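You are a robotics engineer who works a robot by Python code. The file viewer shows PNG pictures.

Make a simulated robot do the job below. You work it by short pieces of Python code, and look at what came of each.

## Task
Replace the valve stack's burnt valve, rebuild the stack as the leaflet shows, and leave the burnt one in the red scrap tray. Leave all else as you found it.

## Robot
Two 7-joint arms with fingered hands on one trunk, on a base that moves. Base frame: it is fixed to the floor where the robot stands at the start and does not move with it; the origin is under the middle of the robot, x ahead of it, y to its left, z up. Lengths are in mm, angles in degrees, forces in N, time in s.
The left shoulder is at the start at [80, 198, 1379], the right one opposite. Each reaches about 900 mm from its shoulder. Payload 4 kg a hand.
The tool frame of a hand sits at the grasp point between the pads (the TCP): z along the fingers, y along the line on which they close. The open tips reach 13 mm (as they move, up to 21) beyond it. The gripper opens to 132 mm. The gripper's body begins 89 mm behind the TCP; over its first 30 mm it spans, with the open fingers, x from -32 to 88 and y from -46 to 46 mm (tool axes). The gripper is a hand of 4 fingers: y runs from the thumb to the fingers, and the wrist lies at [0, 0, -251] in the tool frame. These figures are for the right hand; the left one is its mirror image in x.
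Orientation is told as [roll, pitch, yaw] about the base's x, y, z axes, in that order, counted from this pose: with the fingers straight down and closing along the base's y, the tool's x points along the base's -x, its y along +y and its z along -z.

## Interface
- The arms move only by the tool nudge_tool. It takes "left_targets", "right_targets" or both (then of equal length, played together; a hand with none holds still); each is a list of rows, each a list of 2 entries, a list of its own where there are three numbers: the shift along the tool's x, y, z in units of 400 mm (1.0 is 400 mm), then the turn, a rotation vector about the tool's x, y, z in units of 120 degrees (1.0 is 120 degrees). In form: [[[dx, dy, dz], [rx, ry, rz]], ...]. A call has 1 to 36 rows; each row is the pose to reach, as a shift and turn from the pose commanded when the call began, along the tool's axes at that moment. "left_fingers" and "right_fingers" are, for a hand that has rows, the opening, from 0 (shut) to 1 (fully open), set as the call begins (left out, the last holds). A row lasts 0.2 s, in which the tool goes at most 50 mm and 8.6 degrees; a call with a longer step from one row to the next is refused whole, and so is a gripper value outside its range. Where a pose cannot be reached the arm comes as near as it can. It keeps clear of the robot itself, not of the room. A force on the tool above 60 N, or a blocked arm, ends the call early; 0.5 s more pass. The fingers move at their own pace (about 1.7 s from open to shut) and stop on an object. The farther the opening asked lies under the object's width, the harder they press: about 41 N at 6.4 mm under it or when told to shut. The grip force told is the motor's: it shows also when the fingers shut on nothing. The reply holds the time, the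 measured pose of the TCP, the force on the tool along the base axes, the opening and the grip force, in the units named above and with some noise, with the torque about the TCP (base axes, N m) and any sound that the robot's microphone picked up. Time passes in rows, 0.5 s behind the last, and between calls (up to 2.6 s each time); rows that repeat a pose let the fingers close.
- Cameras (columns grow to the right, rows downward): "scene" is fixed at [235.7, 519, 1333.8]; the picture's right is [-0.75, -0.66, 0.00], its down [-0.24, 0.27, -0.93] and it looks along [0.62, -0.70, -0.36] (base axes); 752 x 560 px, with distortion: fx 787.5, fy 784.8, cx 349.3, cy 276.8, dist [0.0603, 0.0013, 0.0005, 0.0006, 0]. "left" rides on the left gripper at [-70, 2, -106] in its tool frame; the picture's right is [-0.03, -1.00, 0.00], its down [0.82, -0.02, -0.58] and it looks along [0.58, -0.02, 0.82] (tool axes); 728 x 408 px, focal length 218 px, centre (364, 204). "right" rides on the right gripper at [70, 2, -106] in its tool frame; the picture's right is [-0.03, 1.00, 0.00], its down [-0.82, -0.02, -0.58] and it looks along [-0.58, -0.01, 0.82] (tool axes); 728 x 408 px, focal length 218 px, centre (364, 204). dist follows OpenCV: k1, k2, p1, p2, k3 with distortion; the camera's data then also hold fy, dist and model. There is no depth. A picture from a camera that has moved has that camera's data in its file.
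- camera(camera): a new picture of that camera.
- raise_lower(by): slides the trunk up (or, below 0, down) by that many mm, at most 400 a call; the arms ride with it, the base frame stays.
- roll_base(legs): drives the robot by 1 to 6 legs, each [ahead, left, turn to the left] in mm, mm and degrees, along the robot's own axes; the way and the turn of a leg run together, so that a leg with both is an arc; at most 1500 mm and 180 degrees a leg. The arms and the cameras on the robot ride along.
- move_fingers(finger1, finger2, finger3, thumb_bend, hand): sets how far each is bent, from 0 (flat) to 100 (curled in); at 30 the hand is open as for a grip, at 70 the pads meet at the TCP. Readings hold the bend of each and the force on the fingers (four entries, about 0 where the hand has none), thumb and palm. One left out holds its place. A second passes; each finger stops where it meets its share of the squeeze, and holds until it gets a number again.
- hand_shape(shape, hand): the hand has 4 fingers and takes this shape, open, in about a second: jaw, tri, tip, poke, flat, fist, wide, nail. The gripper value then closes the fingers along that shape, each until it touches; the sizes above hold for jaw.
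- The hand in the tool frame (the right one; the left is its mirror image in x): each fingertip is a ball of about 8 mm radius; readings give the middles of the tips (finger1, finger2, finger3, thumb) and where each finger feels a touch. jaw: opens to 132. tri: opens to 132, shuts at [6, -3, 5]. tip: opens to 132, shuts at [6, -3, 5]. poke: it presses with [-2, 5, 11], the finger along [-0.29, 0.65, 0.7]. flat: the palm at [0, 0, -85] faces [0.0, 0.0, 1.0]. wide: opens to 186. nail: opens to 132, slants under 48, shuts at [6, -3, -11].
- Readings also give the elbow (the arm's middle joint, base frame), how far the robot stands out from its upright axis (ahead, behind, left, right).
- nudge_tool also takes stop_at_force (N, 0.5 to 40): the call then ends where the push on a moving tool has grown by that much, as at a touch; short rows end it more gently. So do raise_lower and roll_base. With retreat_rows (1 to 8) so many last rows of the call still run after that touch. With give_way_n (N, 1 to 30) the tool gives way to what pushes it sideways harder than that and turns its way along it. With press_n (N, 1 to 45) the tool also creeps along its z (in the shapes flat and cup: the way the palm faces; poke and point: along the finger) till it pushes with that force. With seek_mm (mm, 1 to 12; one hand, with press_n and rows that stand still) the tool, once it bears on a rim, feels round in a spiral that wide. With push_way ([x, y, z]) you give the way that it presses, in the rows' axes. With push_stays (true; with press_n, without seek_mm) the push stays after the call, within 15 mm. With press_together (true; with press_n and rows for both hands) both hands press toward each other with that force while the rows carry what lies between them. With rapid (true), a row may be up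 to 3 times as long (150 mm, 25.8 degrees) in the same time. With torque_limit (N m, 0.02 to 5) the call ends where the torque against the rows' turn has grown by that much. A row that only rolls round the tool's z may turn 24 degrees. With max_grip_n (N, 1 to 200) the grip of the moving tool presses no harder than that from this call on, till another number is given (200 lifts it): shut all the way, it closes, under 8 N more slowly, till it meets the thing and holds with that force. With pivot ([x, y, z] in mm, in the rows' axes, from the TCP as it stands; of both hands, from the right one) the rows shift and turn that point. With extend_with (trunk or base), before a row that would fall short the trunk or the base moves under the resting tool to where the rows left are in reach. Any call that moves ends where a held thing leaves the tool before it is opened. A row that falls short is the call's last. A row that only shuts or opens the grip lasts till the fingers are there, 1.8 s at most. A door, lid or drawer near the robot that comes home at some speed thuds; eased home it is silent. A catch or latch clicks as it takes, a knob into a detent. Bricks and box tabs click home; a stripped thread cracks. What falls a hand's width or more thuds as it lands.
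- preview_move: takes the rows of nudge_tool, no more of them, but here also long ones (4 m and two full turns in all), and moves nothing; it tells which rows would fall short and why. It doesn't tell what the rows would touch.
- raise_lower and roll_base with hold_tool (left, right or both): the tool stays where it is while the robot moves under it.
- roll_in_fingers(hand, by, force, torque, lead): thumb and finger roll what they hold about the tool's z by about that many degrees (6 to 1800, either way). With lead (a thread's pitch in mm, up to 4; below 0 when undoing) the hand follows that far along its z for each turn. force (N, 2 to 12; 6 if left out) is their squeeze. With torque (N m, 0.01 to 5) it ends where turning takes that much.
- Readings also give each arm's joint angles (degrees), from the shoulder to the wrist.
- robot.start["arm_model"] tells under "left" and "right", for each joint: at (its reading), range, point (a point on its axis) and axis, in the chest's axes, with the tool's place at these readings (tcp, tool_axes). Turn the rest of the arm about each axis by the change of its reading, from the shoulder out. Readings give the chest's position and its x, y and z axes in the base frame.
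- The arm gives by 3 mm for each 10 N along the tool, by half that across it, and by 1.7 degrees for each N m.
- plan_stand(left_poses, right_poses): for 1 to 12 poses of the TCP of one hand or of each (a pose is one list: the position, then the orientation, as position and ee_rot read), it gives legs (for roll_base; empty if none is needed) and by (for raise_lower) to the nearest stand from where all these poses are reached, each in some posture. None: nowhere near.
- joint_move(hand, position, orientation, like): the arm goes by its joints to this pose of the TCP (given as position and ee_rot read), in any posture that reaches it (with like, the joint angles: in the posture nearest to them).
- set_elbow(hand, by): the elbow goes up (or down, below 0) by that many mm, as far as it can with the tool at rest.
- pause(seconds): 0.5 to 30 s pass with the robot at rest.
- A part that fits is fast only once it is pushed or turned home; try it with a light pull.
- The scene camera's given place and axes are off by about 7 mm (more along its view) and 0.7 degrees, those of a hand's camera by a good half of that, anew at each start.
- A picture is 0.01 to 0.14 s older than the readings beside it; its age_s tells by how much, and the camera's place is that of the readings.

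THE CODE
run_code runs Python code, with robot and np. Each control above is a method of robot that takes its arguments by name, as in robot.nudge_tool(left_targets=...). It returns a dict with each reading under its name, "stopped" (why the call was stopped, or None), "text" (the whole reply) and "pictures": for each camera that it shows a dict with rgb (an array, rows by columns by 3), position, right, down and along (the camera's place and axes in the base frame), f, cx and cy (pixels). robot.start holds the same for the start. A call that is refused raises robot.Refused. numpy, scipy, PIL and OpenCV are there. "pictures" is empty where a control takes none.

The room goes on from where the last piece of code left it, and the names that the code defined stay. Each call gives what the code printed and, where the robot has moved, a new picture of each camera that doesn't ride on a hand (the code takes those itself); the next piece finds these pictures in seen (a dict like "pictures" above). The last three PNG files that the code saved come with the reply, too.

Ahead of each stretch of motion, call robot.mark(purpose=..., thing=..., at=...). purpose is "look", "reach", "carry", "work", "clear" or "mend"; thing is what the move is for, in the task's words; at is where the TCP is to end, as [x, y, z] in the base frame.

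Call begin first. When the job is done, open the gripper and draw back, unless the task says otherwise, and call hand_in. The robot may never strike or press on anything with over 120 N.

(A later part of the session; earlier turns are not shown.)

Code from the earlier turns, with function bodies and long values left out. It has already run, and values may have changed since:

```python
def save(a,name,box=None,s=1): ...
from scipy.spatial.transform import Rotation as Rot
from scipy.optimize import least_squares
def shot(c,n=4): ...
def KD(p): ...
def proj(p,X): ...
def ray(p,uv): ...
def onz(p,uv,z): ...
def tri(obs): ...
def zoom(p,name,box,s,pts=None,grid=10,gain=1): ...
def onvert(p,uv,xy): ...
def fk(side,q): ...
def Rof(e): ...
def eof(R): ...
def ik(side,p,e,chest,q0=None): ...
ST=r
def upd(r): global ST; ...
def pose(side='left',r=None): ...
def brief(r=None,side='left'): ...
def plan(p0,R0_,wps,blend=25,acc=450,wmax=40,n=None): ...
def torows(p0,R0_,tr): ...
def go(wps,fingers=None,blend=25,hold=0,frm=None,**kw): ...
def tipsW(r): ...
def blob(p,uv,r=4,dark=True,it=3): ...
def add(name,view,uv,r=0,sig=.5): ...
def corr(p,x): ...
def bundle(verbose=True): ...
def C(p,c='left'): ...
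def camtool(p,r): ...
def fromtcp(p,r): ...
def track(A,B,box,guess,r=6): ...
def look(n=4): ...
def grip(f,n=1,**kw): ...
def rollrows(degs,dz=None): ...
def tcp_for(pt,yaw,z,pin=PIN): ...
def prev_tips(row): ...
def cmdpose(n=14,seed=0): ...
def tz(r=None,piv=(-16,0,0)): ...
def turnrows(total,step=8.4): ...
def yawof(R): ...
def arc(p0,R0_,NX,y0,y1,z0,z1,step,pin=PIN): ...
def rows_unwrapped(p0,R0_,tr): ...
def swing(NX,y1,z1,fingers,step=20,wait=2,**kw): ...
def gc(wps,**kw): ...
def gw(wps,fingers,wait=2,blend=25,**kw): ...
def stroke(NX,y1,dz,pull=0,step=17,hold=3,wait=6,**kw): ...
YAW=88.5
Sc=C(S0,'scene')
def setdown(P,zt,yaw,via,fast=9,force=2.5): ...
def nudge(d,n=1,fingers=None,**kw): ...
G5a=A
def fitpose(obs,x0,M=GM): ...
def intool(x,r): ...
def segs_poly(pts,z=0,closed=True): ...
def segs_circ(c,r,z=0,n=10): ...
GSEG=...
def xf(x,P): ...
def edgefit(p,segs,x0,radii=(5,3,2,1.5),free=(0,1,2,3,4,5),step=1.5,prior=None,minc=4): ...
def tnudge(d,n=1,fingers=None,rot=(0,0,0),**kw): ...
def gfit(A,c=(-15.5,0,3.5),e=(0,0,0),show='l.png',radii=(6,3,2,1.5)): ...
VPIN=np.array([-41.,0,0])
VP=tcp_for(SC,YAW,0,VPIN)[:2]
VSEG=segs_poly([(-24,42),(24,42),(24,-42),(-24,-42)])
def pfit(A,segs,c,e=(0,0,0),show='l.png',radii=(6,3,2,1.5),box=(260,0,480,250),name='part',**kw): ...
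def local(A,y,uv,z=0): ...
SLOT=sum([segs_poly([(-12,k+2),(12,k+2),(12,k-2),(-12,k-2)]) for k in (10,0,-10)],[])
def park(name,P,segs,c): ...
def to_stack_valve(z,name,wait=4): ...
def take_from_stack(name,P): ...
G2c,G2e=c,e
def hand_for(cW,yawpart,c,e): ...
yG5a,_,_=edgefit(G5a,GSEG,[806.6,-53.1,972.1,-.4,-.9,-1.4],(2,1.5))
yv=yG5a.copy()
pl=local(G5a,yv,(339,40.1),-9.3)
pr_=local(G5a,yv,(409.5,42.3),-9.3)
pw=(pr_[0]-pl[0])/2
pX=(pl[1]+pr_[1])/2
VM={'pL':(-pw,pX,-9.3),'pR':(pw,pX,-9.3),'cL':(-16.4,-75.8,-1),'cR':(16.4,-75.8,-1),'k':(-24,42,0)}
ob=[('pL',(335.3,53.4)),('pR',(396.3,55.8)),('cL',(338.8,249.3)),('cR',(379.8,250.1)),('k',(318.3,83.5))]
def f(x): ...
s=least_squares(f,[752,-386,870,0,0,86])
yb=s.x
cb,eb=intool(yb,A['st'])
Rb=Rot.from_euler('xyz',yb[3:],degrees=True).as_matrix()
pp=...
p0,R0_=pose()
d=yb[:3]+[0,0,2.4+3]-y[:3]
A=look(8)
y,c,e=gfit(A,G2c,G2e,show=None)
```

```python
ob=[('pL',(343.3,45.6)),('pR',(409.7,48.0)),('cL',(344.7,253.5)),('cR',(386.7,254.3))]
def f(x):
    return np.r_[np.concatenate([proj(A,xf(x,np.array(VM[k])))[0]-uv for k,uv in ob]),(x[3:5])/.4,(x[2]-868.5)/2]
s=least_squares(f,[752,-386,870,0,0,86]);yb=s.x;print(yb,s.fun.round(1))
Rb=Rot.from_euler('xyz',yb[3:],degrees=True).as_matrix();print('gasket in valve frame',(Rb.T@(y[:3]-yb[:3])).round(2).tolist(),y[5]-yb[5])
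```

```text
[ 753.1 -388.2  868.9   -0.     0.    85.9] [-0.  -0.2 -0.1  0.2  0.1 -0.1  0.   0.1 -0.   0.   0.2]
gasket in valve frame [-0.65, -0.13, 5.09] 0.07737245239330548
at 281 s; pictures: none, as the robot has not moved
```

```python
p0,R0_=pose();d=Rb@np.array([0.55,0.1,0])
go([(p0+d+[0,0,-.5],None,8),(p0+d+[0,0,-2.9],None,8)],blend=0.3,stop_at_force=2)
robot.mark(purpose='clear',thing='gasket on the new valve',at=list(ST['left_position']))
grip(94/132,1)
A=look(8);y,c,e=gfit(A,G2c+[0,0,1],G2e,show=None)
zoom(A,'l.png',(300,30,440,270),5.5)
```

```text
t 282.3 p [769.8, -389.2, 876.3] e [-0.2, -1.5, 176.4] F [-0.2, 0.1, 0.3] T [0.01, -0.05, 0.04] w 65.7 g 11.8 ff [10.2, 10.7, 10.9, 0.0, 10.5, 0.1] stop None
   >> left joints allow a turn about the tool's z of: [280.0, -60.0]
t 283.8 p [769.6, -389.3, 876.0] e [-0.2, -1.5, 176.4] F [-0.2, 0.4, -0.5] T [-0.01, -0.03, -0.02] w 95.2 g 0.1 ff [0.0, 0.0, 0.0, 0.1, 0.1, 0.1] stop None
   >> left joints allow a turn about the tool's z of: [280.0, -60.0]
[[-18.1, 56.5, 4.7], [17.7, 55.1, 5.0], [17.7, -56.0, 4.7], [-17.5, -55.3, 4.7]]
gasket in tool [-15.9  -0.5   4.6] [-1.9  0.7 -0.3] base [ 753.6 -387.7  871.8   -0.4    0.5   86.1] {'n': 202, 'N': 202, 'med': 0.12722187459028667}
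at 284 s; pictures: scene, l.png
```

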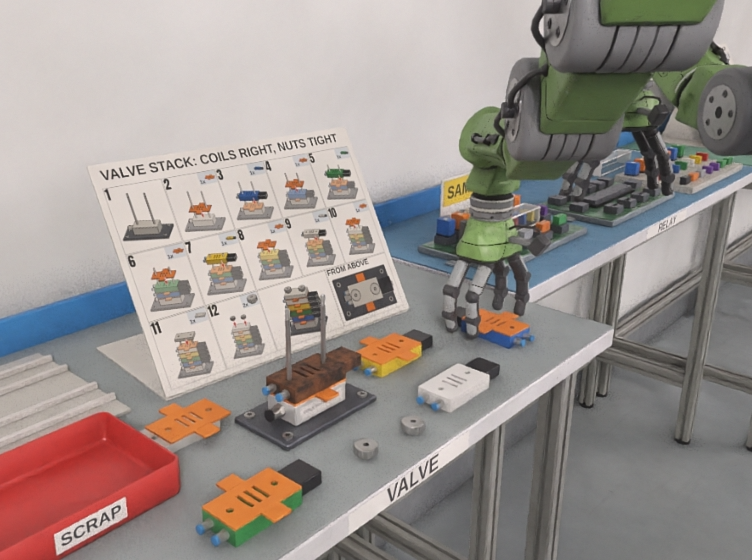

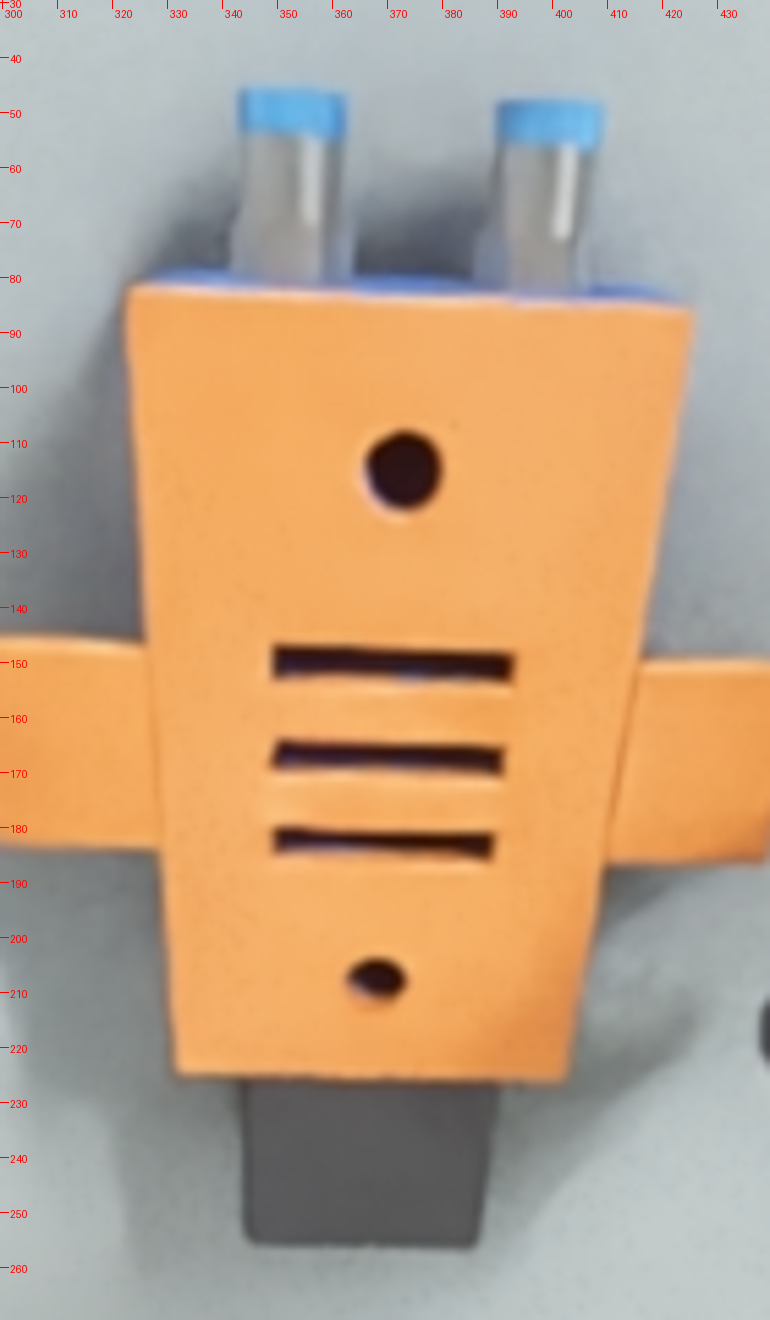

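```python
pc,Rc,_=cmdpose(10);BLUE=dict(c=pc+Rc@c,yaw=eof(Rc)[2]+e[2]);print(BLUE)
robot.mark(purpose='reach',thing='burnt valve',at=[VP[0],VP[1],905])
gw([(pc+[0,0,40],None,150),([VP[0],VP[1]-75,945],[0,0,YAW],200),([VP[0],VP[1],935],None,120),([VP[0],VP[1],916],None,60)],64/132,wait=0,blend=[20,25,10]) if False else None
p0,R0_=pc,Rc
# narrow the fingers only once they are above the gasket's tabs
tr=plan(p0,R0_,[(pc+[0,0,35],None,150),([VP[0],VP[1]-75,945],[0,0,YAW],200),([VP[0],VP[1],935],None,120),([VP[0],VP[1],916],None,60)],[12,25,10],wmax=42)
print(len(tr));upd(robot.nudge_tool(left_targets=torows(p0,R0_,tr),left_fingers=88/132));brief()
gc([([VP[0],VP[1],903.5],[0,0,YAW],12)],fingers=64/132,stop_at_force=2.5)
A=look(6);y,c,e=pfit(A,VSEG,(-41,0,-1),box=(240,0,500,400));BU0=A;print(cmdpose(8)[0],ST['left_finger forces'])
S=C(shot('scene',6),'scene');zoom(S,'b.png',(240,260,400,430),6)
```

```text
{'c': array([ 754.4, -388.3,  871.2]), 'yaw': np.float64(176.19347383269752)}
18
t 287.7 p [805.2, -95.7, 916.9] e [0.1, 0.0, 88.6] F [-0.4, 0.5, 0.0] T [0.01, 0.02, 0.01] w 85.8 g 0.1 ff [0.0, 0.0, 0.0, 0.1, 0.1, 0.0] stop None
   >> left joints allow a turn about the tool's z of: [150.0, -200.0]
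t 289.2 p [804.6, -96.3, 902.5] e [0.1, 0.0, 88.6] F [0.0, -0.2, 0.5] T [0.01, 0.01, -0.01] w 63.8 g 0.1 ff [0.1, 0.0, 0.0, 0.1, 0.1, 0.0] stop None
   >> left joints allow a turn about the tool's z of: [150.0, -200.0]
part in tool [-41.23, -1.01, -2.39] [-0.51, 2.22, 0.07] base [806.6 -55.1 904.9  -0.5   2.3  -1.3] {'n': 139, 'N': 168, 'med': 0.23549973535997412}
[804.  -95.1 903.5] [0.1, 0.0, 0.0, 0.1, 0.1, 0.0]
at 289 s; pictures: scene, l.png, b.png
```

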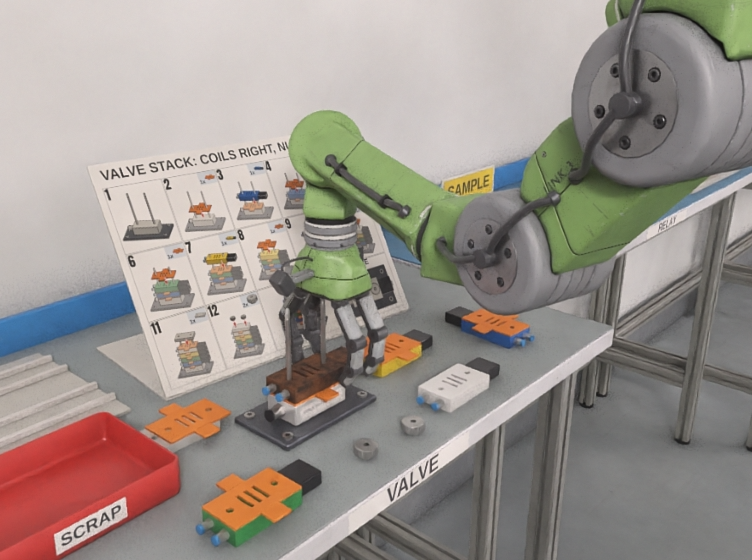

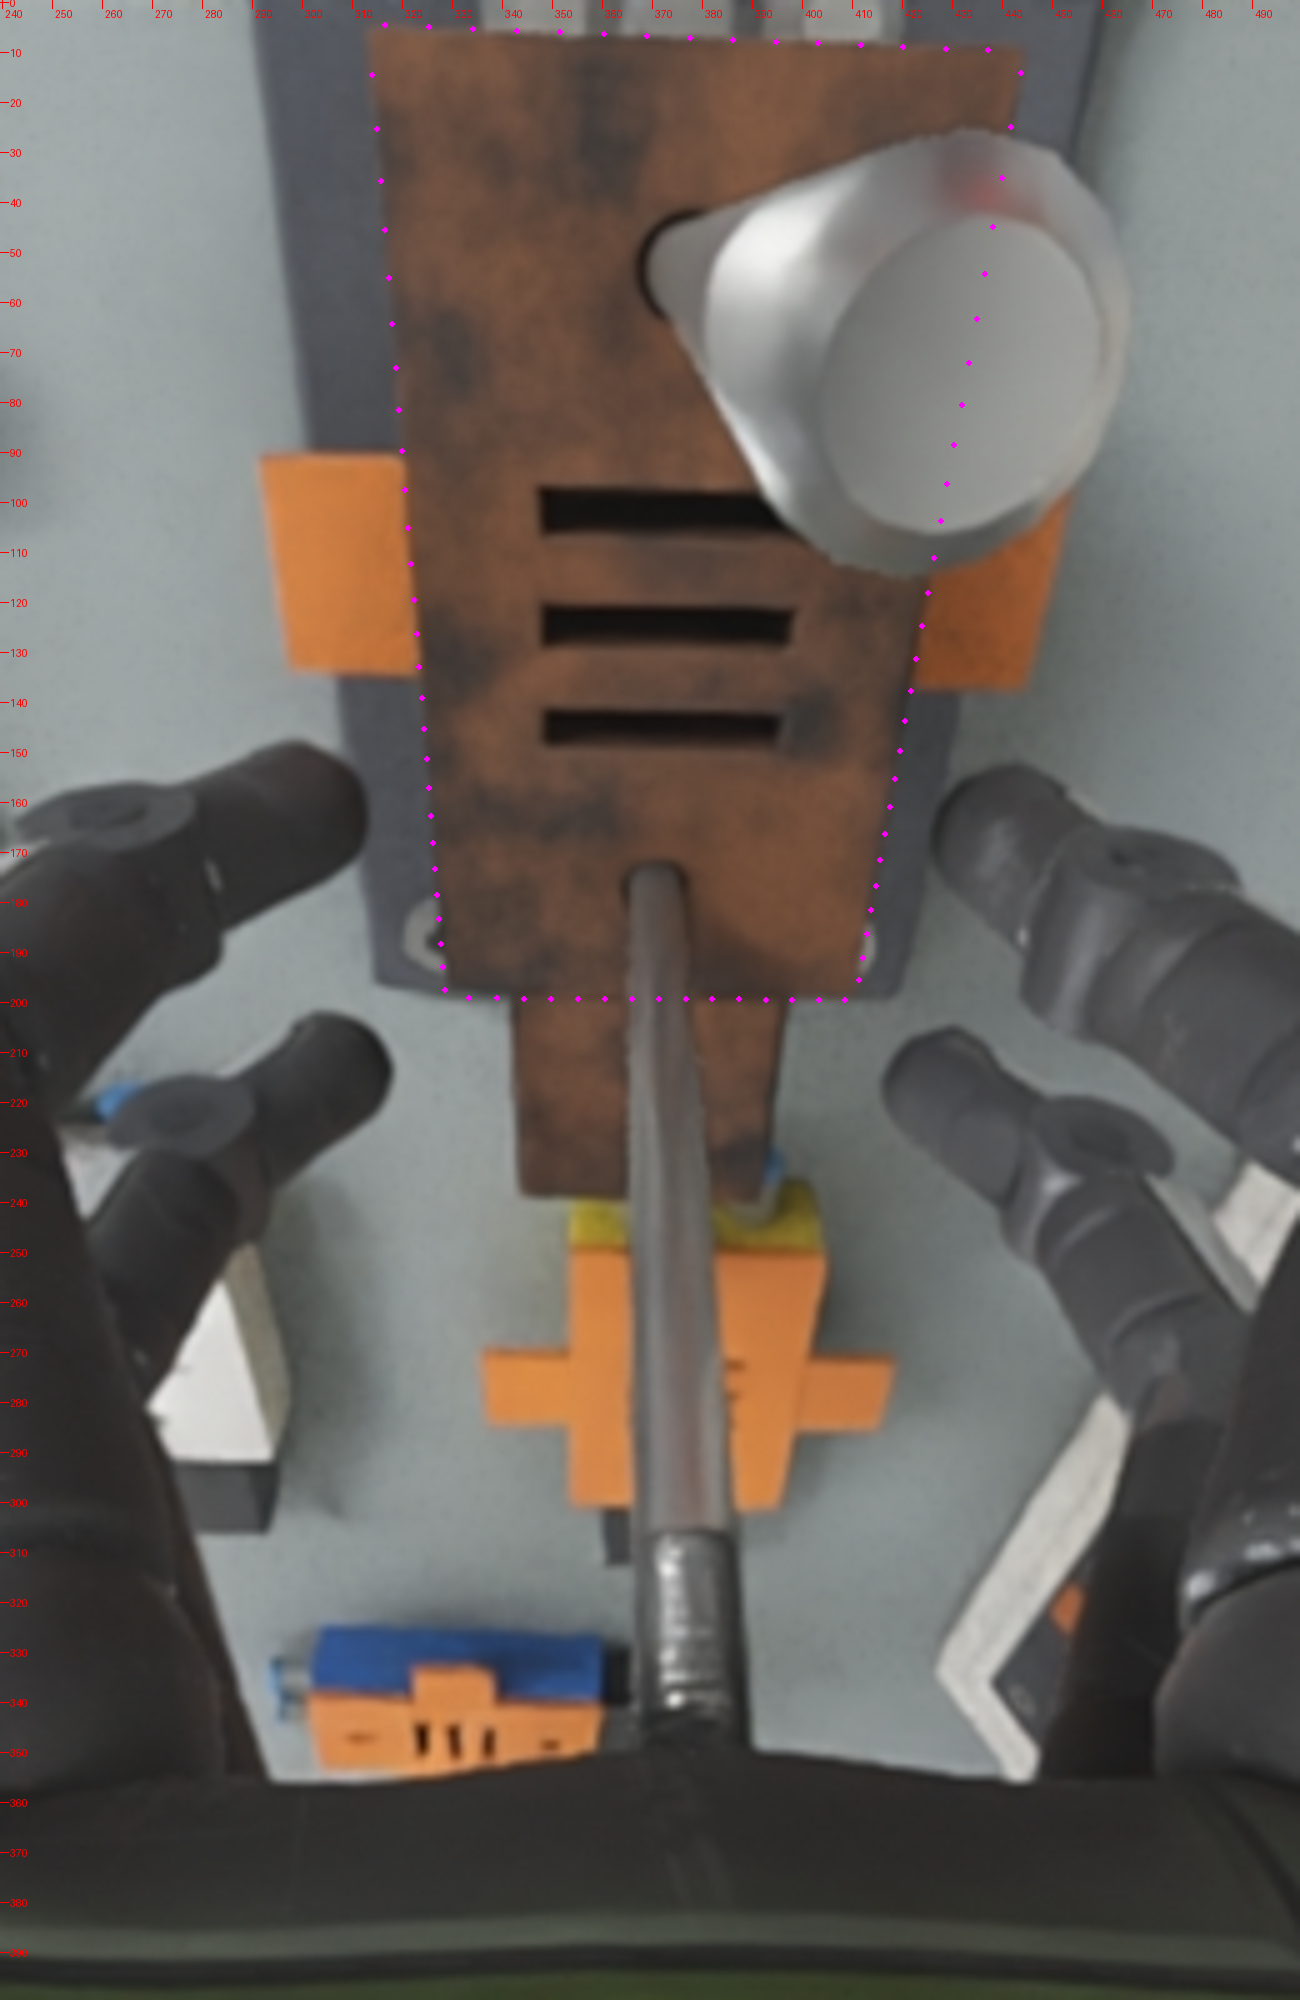

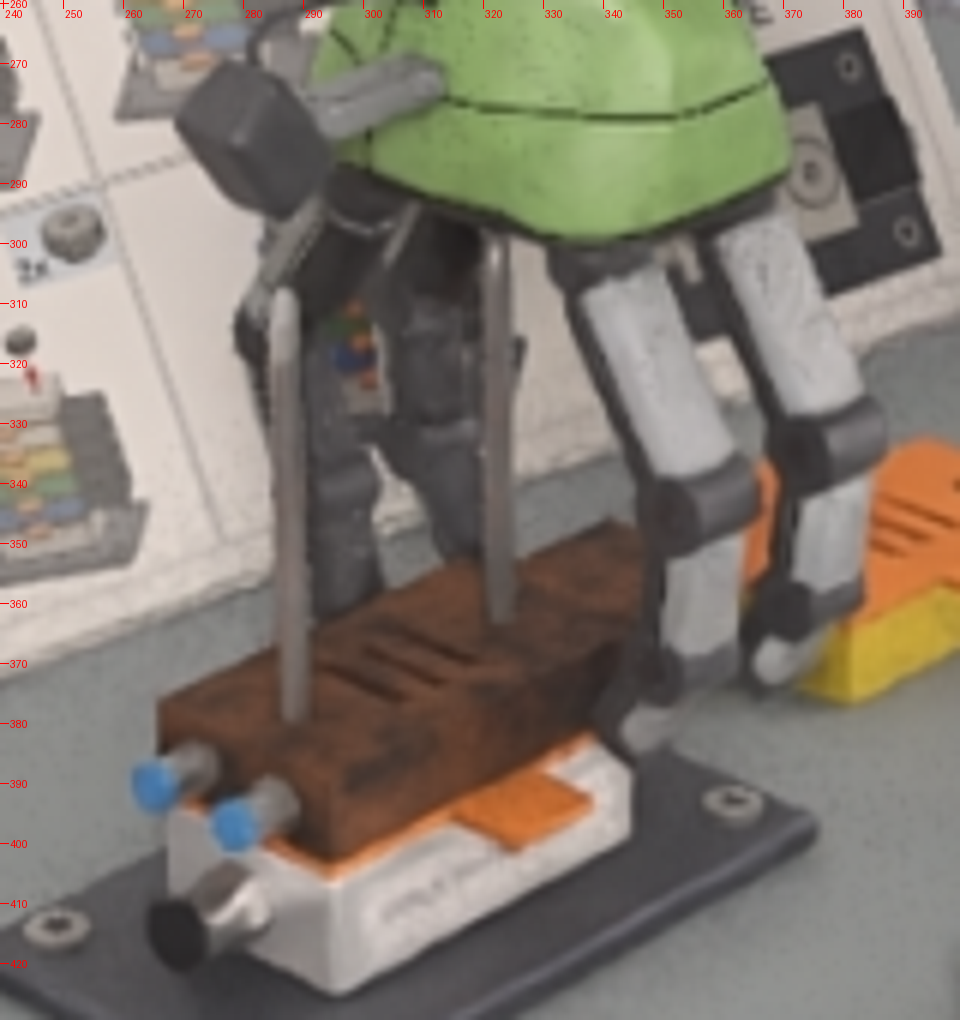

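```python
def onplane(p,uv,x): d=ray(p,uv);return p['position']+d*(x-p['position'][0])/d[0]
print([onplane(Sc,uv,793.5) for uv in [(54,534),(126,497),(56,554),(127,516)]], onz(Sc,(0,453),890),onz(Sc,(0,549),890))
tnudge([0,-0.5,0],5,0,max_grip_n=18)
assert min(ST['left_finger forces'][:3])>3
robot.mark(purpose='carry',thing='burnt valve',at=[862,195,872])
p0,R0_,_=cmdpose(8);print(p0,eof(R0_))
go([([p0[0],p0[1],1019],None,25)],frm=(p0,R0_),stop_at_force=10);
A=look(6);y,c,e=pfit(A,VSEG+SLOT,(-41,-.3,-2),box=(240,0,500,260));BU2=A
S=C(shot('scene',6),'scene');zoom(S,'b.png',(240,260,400,430),6)
p0,R0_,_=cmdpose(8)
wps=[(p0+[0,0,6],None,60),([855,170,1015],[0,0,90],200),([862,195,940],None,180),([862,195,882],None,120)]
print(robot.preview_move(left_targets=torows(p0,R0_,plan(p0,R0_,wps,[3,35,25])))['text'])
```

```text
[array([793.5, 269.6, 879.9]), array([793.5, 198.5, 877.5]), array([793.5, 270.4, 859.2]), array([793.5, 199.6, 856.8])] [931.7 247.4 890. ] [797.6 313.1 890. ]
t 291.1 p [804.6, -95.8, 902.4] e [0.0, 0.0, 88.6] F [0.3, -0.1, 0.1] T [0.04, -0.03, 0.0] w 39.9 g 18.1 ff [14.4, 14.8, 14.6, 0.0, 14.5, 0.0] stop None
   >> left joints allow a turn about the tool's z of: [150.0, -200.0]
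[[-18.4, 29.7, 3.7], [18.2, 21.7, 4.4], [18.0, -22.1, 3.8], [-18.1, -29.1, 4.8]] [[-18.1, 24.1, 4.5], [17.6, 16.5, 5.6], [18.1, -17.1, 4.1], [-18.1, -23.4, 5.2]]
[804.6 -95.3 902.9] [ 0.1 -0.  88.5]
t 296.4 p [803.4, -95.3, 1018.8] e [0.0, 0.1, 88.6] F [0.4, -0.5, -2.0] T [-0.04, 0.0, 0.0] w 39.4 g 17.7 ff [15.3, 15.6, 15.3, 0.1, 15.4, 0.0] stop None
   >> left joints allow a turn about the tool's z of: [140.0, -230.0]
part in tool [-41.02, -0.37, -1.5] [-1.06, -0.54, -0.01] base [ 804.8  -54.3 1020.2   -1.2   -0.5   -1.4] {'n': 249, 'N': 258, 'med': 0.22956435329449343}
every row is in reach
left fingertips at the last pose, as now bent (base frame): [[833.0, 213.0, 877.0], [840.0, 177.0, 877.0], [884.0, 177.0, 878.0], [891.0, 213.0, 877.0]]
at 296 s; pictures: scene, l.png, b.png
```

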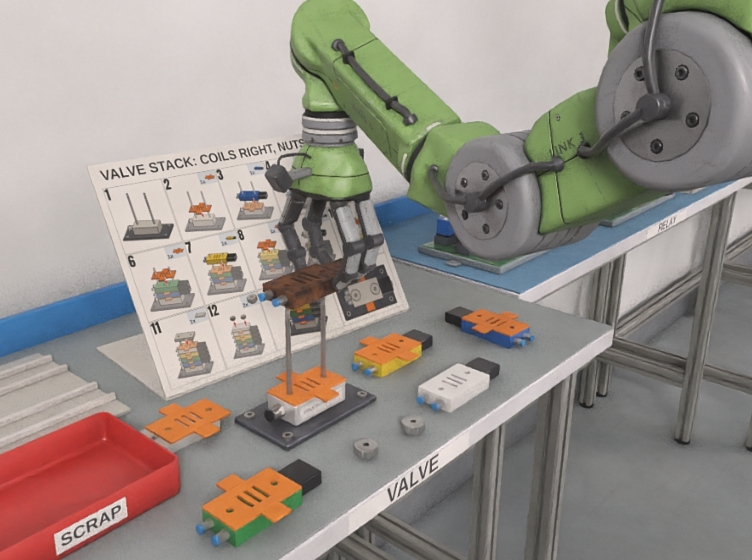

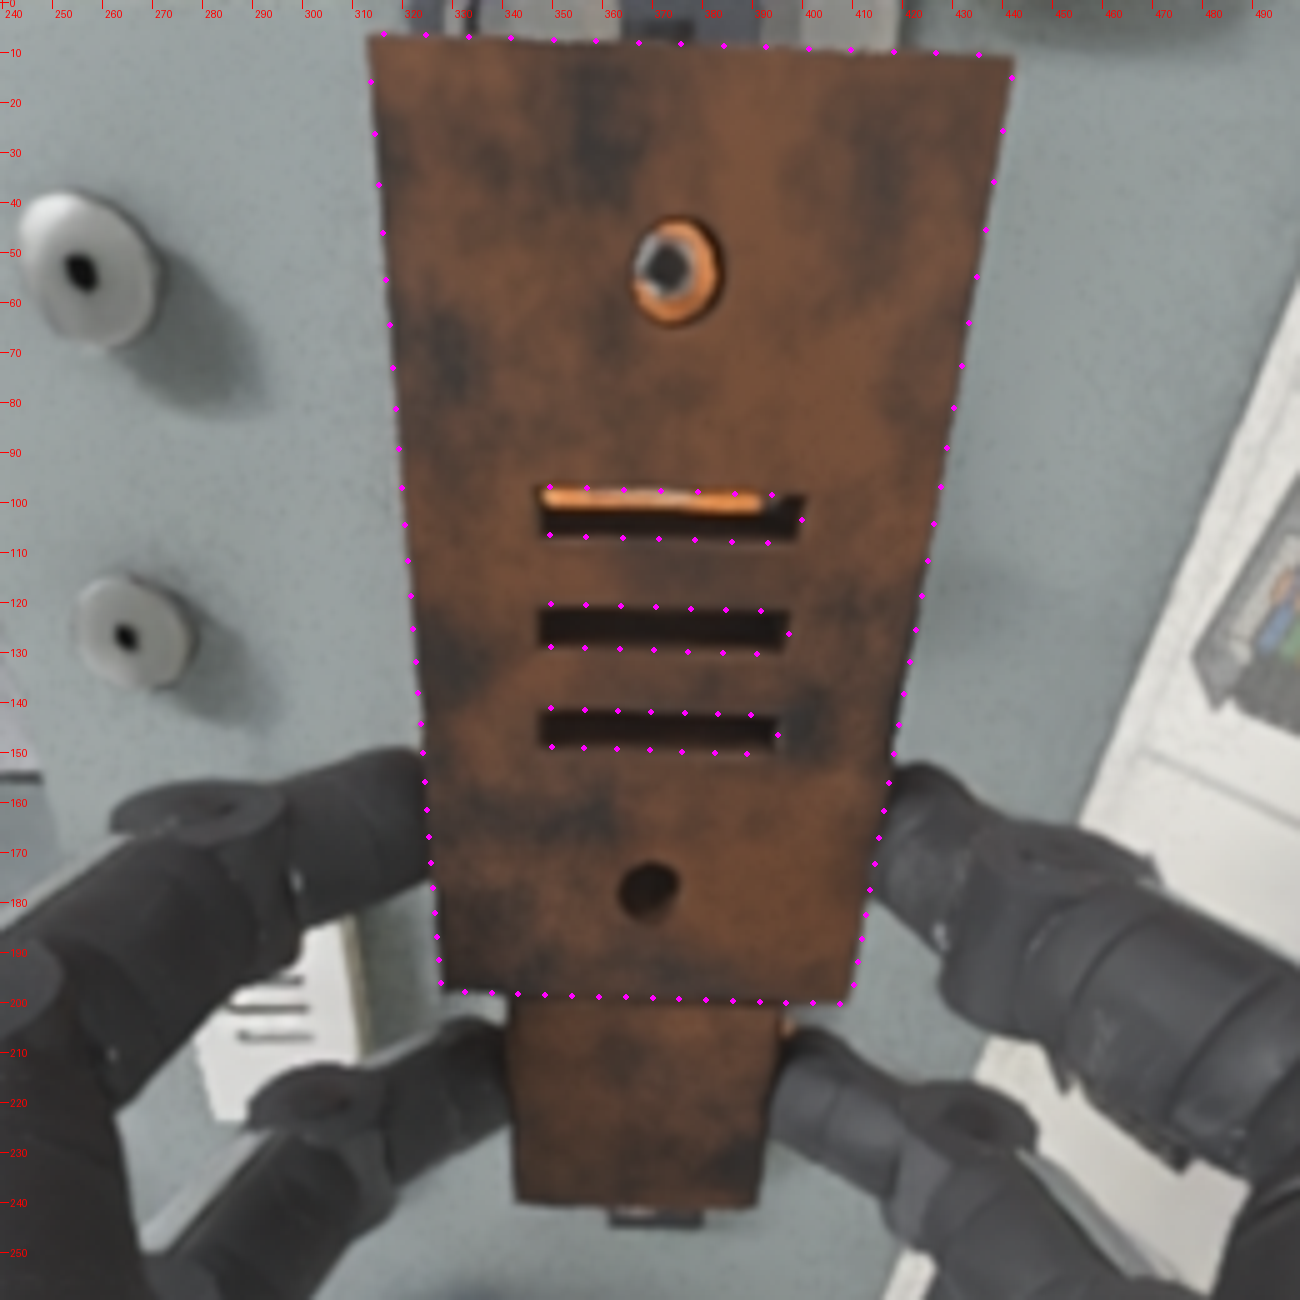

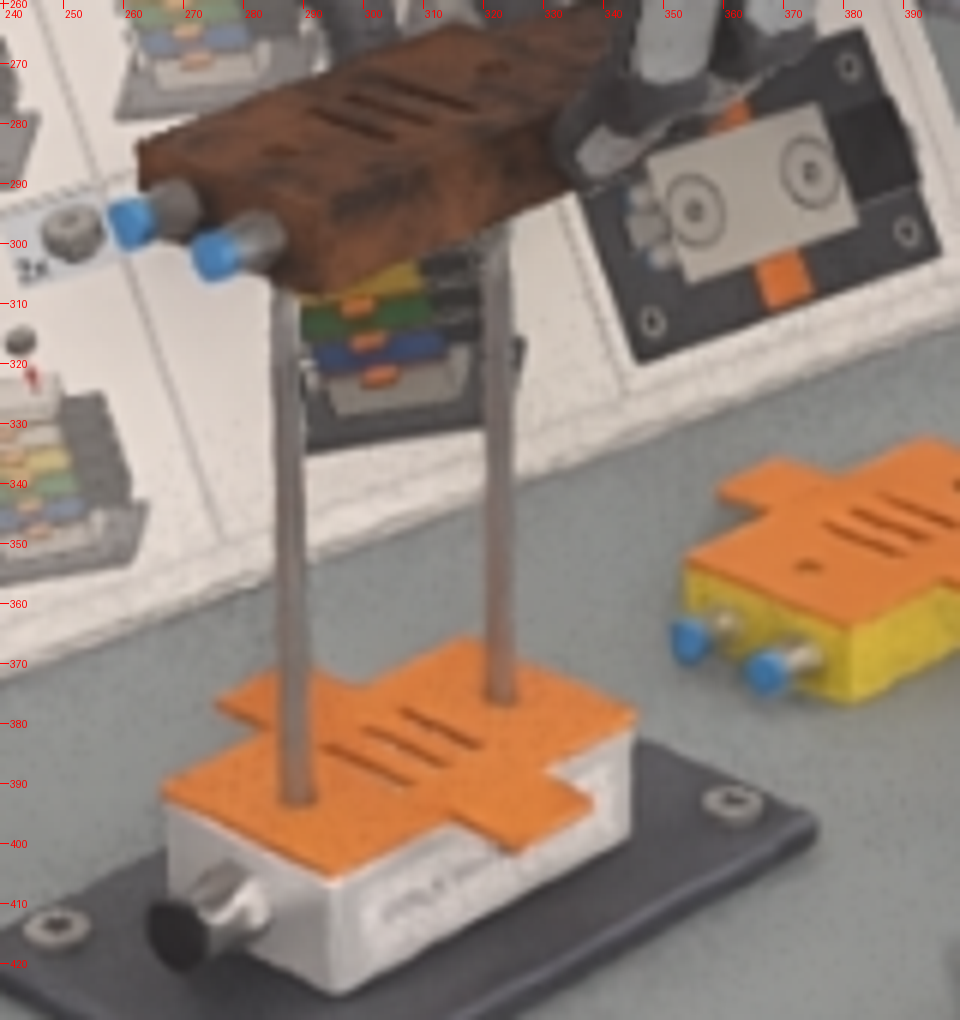

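```python
print('rod tip seen',local(A,y,(372.7,53),-26))
robot.mark(purpose='carry',thing='burnt valve',at=[862,202,872])
wps=[(p0+[0,0,6],None,60),([855,175,1015],[0,0,90],200),([862,202,940],None,180),([862,202,882],None,120)]
go(wps,frm=(p0,R0_),blend=[3,35,25])
gc([([862,202,862],[0,0,90],14)],stop_at_force=3)
A=look(3);save(A,'l.png',None,1.5)
```

```text
rod tip seen [ -0.8  28.7 -26. ]
t 299.8 p [861.1, 202.8, 882.7] e [0.0, 0.0, 90.0] F [-0.4, 0.4, -0.5] T [-0.07, -0.04, 0.01] w 39.4 g 18.3 ff [15.8, 15.7, 14.9, 0.0, 16.4, 0.0] stop None
   >> left joints allow a turn about the tool's z of: [120.0, -230.0]
t 301.7 p [863.5, 202.4, 870.9] e [0.0, -0.1, 90.0] F [-0.3, -0.4, -1.6] T [-0.02, 0.01, -0.01] w 39.4 g 18.1 ff [16.5, 15.6, 15.1, 0.0, 17.0, 0.1] stop stopped in row 7 (left hand): the force on the tool changed by as much as was asked; the commanded pose now lies on the row's line, as far along as the tool got
   >> left joints allow a turn about the tool's z of: [120.0, -230.0]
   >> stopped in row 7 (left hand): the force on the tool changed by as much as was asked; the commanded pose now lies on the row's line, as far along as the tool got
at 302 s; pictures: scene, l.png
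```

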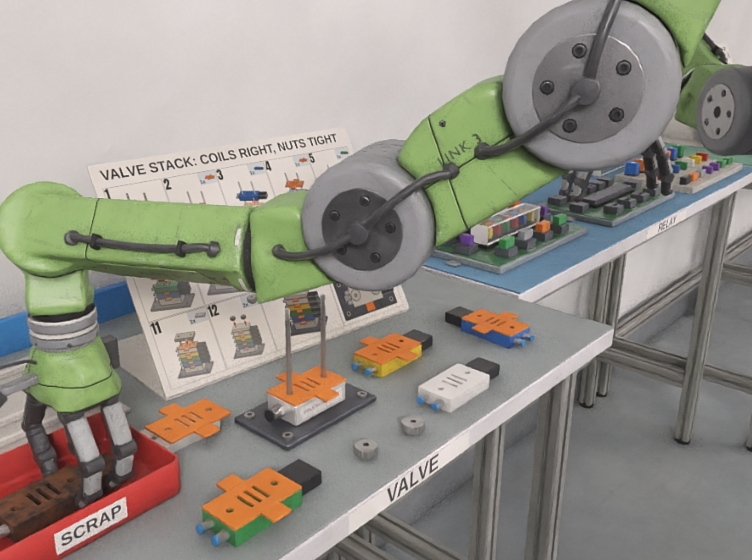

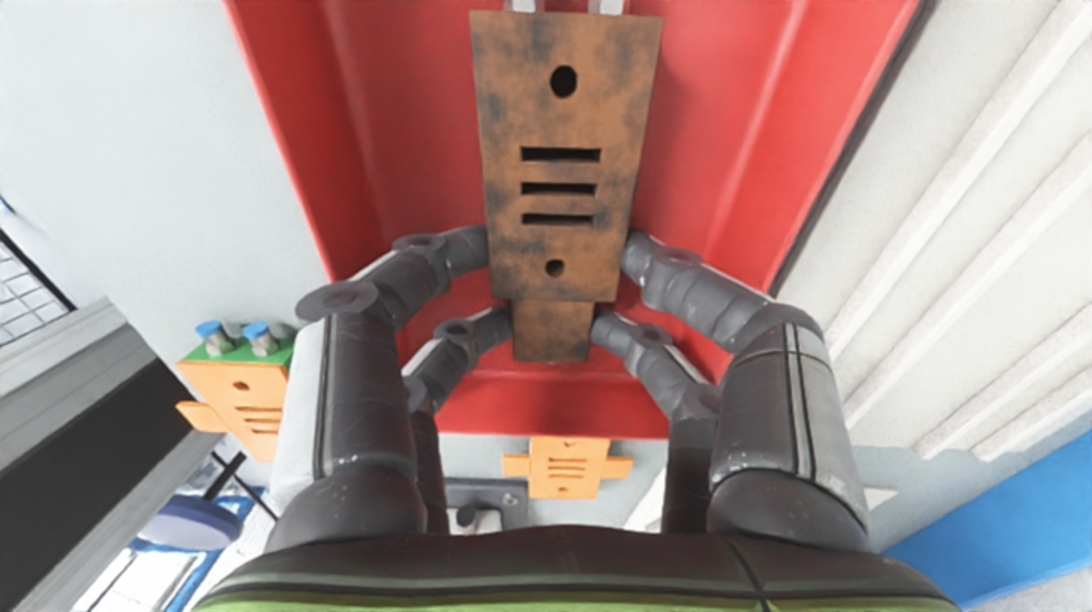

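```python
tb=tcp_for(BLUE['c'],BLUE['yaw'],867.5,VPIN);print(tb)
robot.mark(purpose='reach',thing='new blue valve',at=list(tb))
p0,R0_,_=cmdpose(8)
wps=[(p0+[0,0,60],None,150),([845,70,1030],[0,0,105],230),([815,-170,1030],[0,0,140],230),([tb[0],tb[1],925],[0,0,BLUE['yaw']],230),(tb,None,80)]
tr=[(p0,R0_)]*4+plan(p0,R0_,wps,[25,40,50,20],wmax=42);print(len(tr))
t=robot.preview_move(left_targets=torows(p0,R0_,tr))['text'];print(t)
if 'fall short' not in t:
    upd(robot.nudge_tool(left_targets=torows(p0,R0_,tr),left_fingers=62/132));brief()
    A=look(6);y,c,e=pfit(A,GSEG,(-41,0,-4),name='gasket',box=(240,0,500,260),radii=(8,4,2,1.5))
```

```text
[ 795.3 -391.   867.5]
26
every row is in reach
left fingertips at the last pose, as now bent (base frame): [[776.0, -419.0, 863.0], [813.0, -414.0, 862.0], [816.0, -370.0, 863.0], [780.0, -361.0, 863.0]]
t 309.3 p [796.7, -389.8, 869.9] e [0.0, 0.0, 176.2] F [0.6, 0.2, 0.8] T [0.0, 0.0, 0.0] w 62.5 g 0.0 ff [0.1, 0.0, 0.1, 0.1, 0.1, 0.0] stop None
   >> left joints allow a turn about the tool's z of: [0.0, 0.0]
gasket in tool [-42.22, 1.29, -1.89] [-0.48, 0.5, -0.21] base [ 754.5 -388.3  871.8   -0.5    0.5   86. ] {'n': 195, 'N': 202, 'med': 0.1238742422026675}
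at 309 s; pictures: scene, l.png
```

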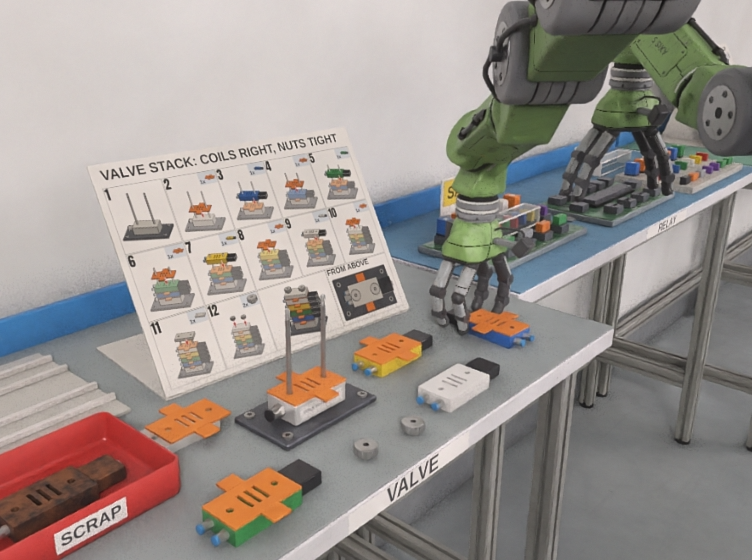

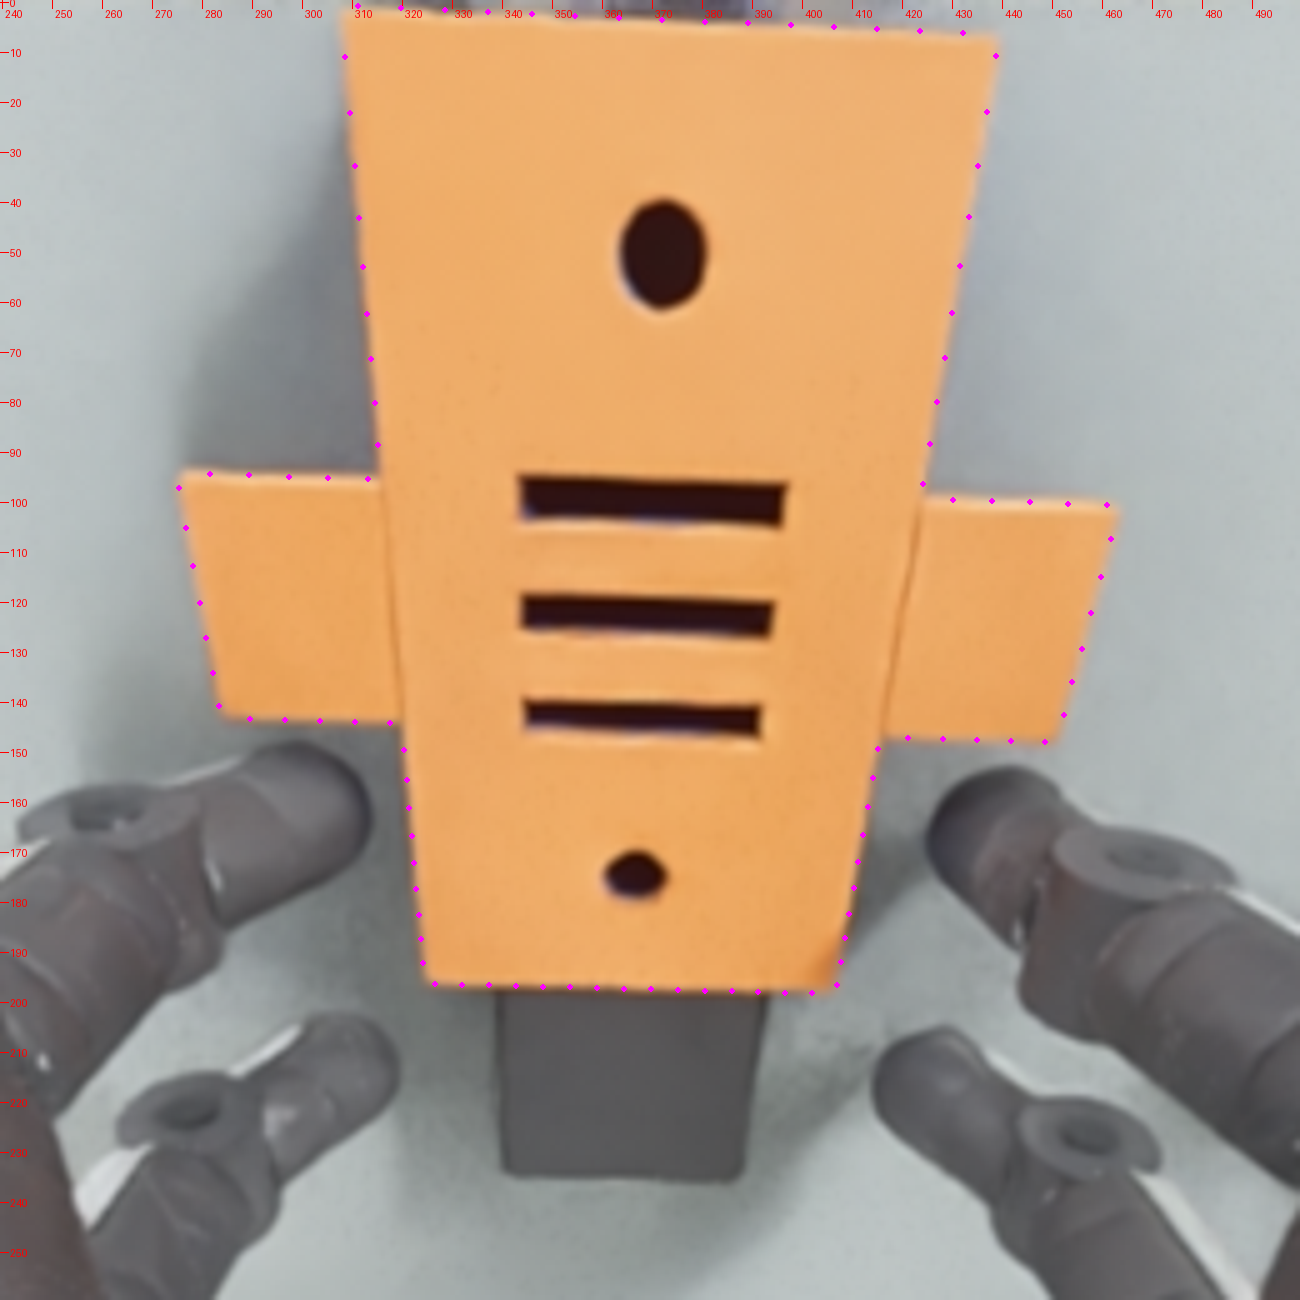

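```python
tnudge([-1.5,1.4,1.6],8,0,max_grip_n=18)
A=look(6);y,c,e=pfit(A,GSEG,(-41,0,-3.5),name='gasket',box=(240,0,500,260));print(ST['left_joint angles'])
```

```text
t 310.1 p [796.7, -390.2, 869.9] e [0.0, 0.0, 176.2] F [0.7, -0.6, 0.8] T [0.02, -0.02, -0.01] w 46.8 g 0.1 ff [0.9, 0.1, 0.0, 0.0, 0.5, 0.1] stop None
   >> left hand out of reach, approached as far as the arm can: row 1 (row 1: the arm is stretched; short by 4.0 mm and 0.0 degrees)
   >> left joints allow a turn about the tool's z of: [280.0, -60.0]
[[-17.4, 31.8, 5.0], [17.8, 30.8, 4.5], [18.3, -30.3, 5.2], [-18.3, -31.3, 4.4]] [[-17.8, 25.1, 5.4], None, None, [-18.0, -23.4, 5.4]]
gasket in tool [-42.28, 0.64, -1.86] [-0.37, 0.46, 0.13] base [ 754.5 -388.   871.8   -0.4    0.5   86.3] {'n': 196, 'N': 202, 'med': 0.13029257087489174}
[-46.5, 57.5, -6.2, 17.8, 156.6, 81.6, 108.9]
at 310 s; pictures: scene, l.png
```

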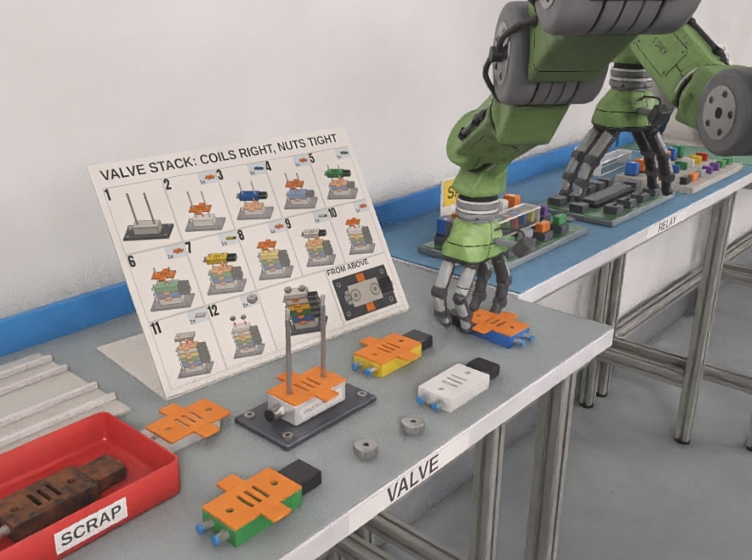

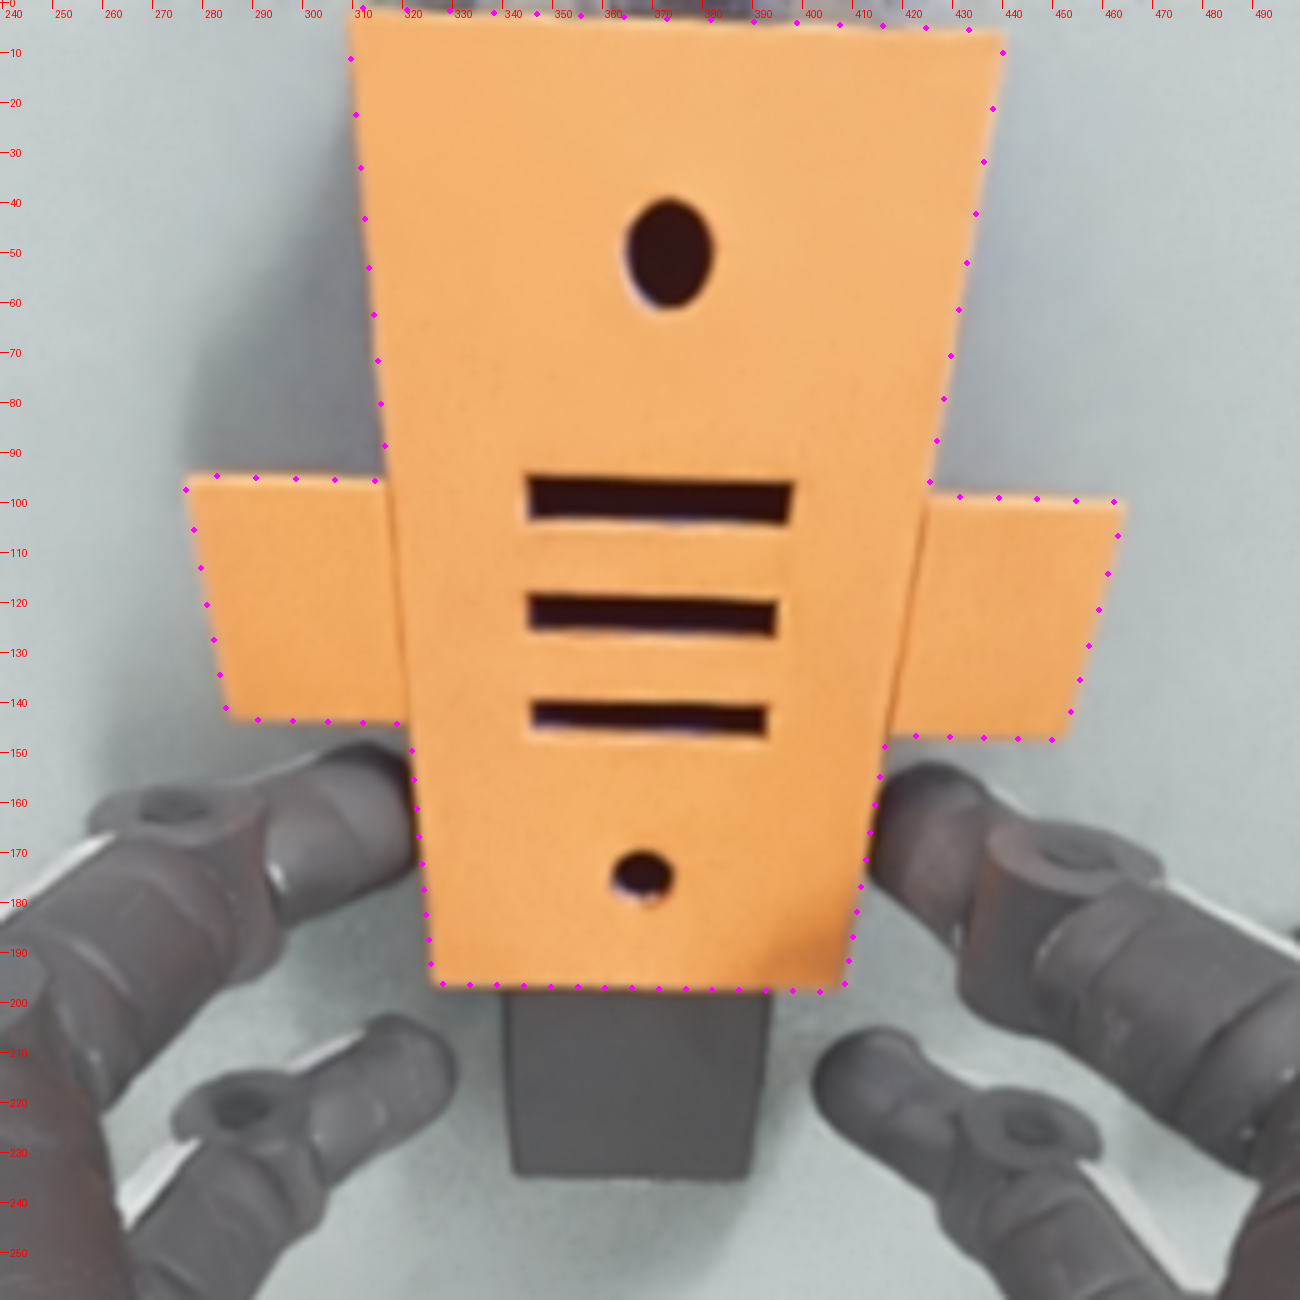

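```python
grip(0,4,max_grip_n=18);print(ST.get('left_touch'))
A=look(6);y,c,e=pfit(A,GSEG,(-42,0,-2),name='gasket',box=(240,0,500,260));print(cmdpose(8)[0])
```

```text
t 311.4 p [796.5, -389.9, 869.7] e [-0.1, -0.1, 176.2] F [0.3, 0.1, -0.1] T [0.03, 0.0, -0.02] w 39.0 g 17.7 ff [15.2, 14.8, 14.7, 0.0, 15.1, 0.0] stop None
   >> left joints allow a turn about the tool's z of: [280.0, -60.0]
[[-18.6, 29.6, 5.5], [17.7, 23.0, 4.4], [18.1, -21.1, 4.0], [-17.2, -28.2, 5.6]]
[[-17.8, 25.2, 4.7], [18.4, 18.3, 4.8], [17.5, -15.8, 4.1], [-18.1, -23.0, 5.1]]
gasket in tool [-42.33, 0.86, -2.31] [-0.73, 0.72, 0.05] base [ 754.2 -388.   872.1   -0.6    0.6   86.3] {'n': 193, 'N': 202, 'med': 0.13514699257660345}
[ 794.7 -389.7  868.7]
at 311 s; pictures: scene, l.png
```

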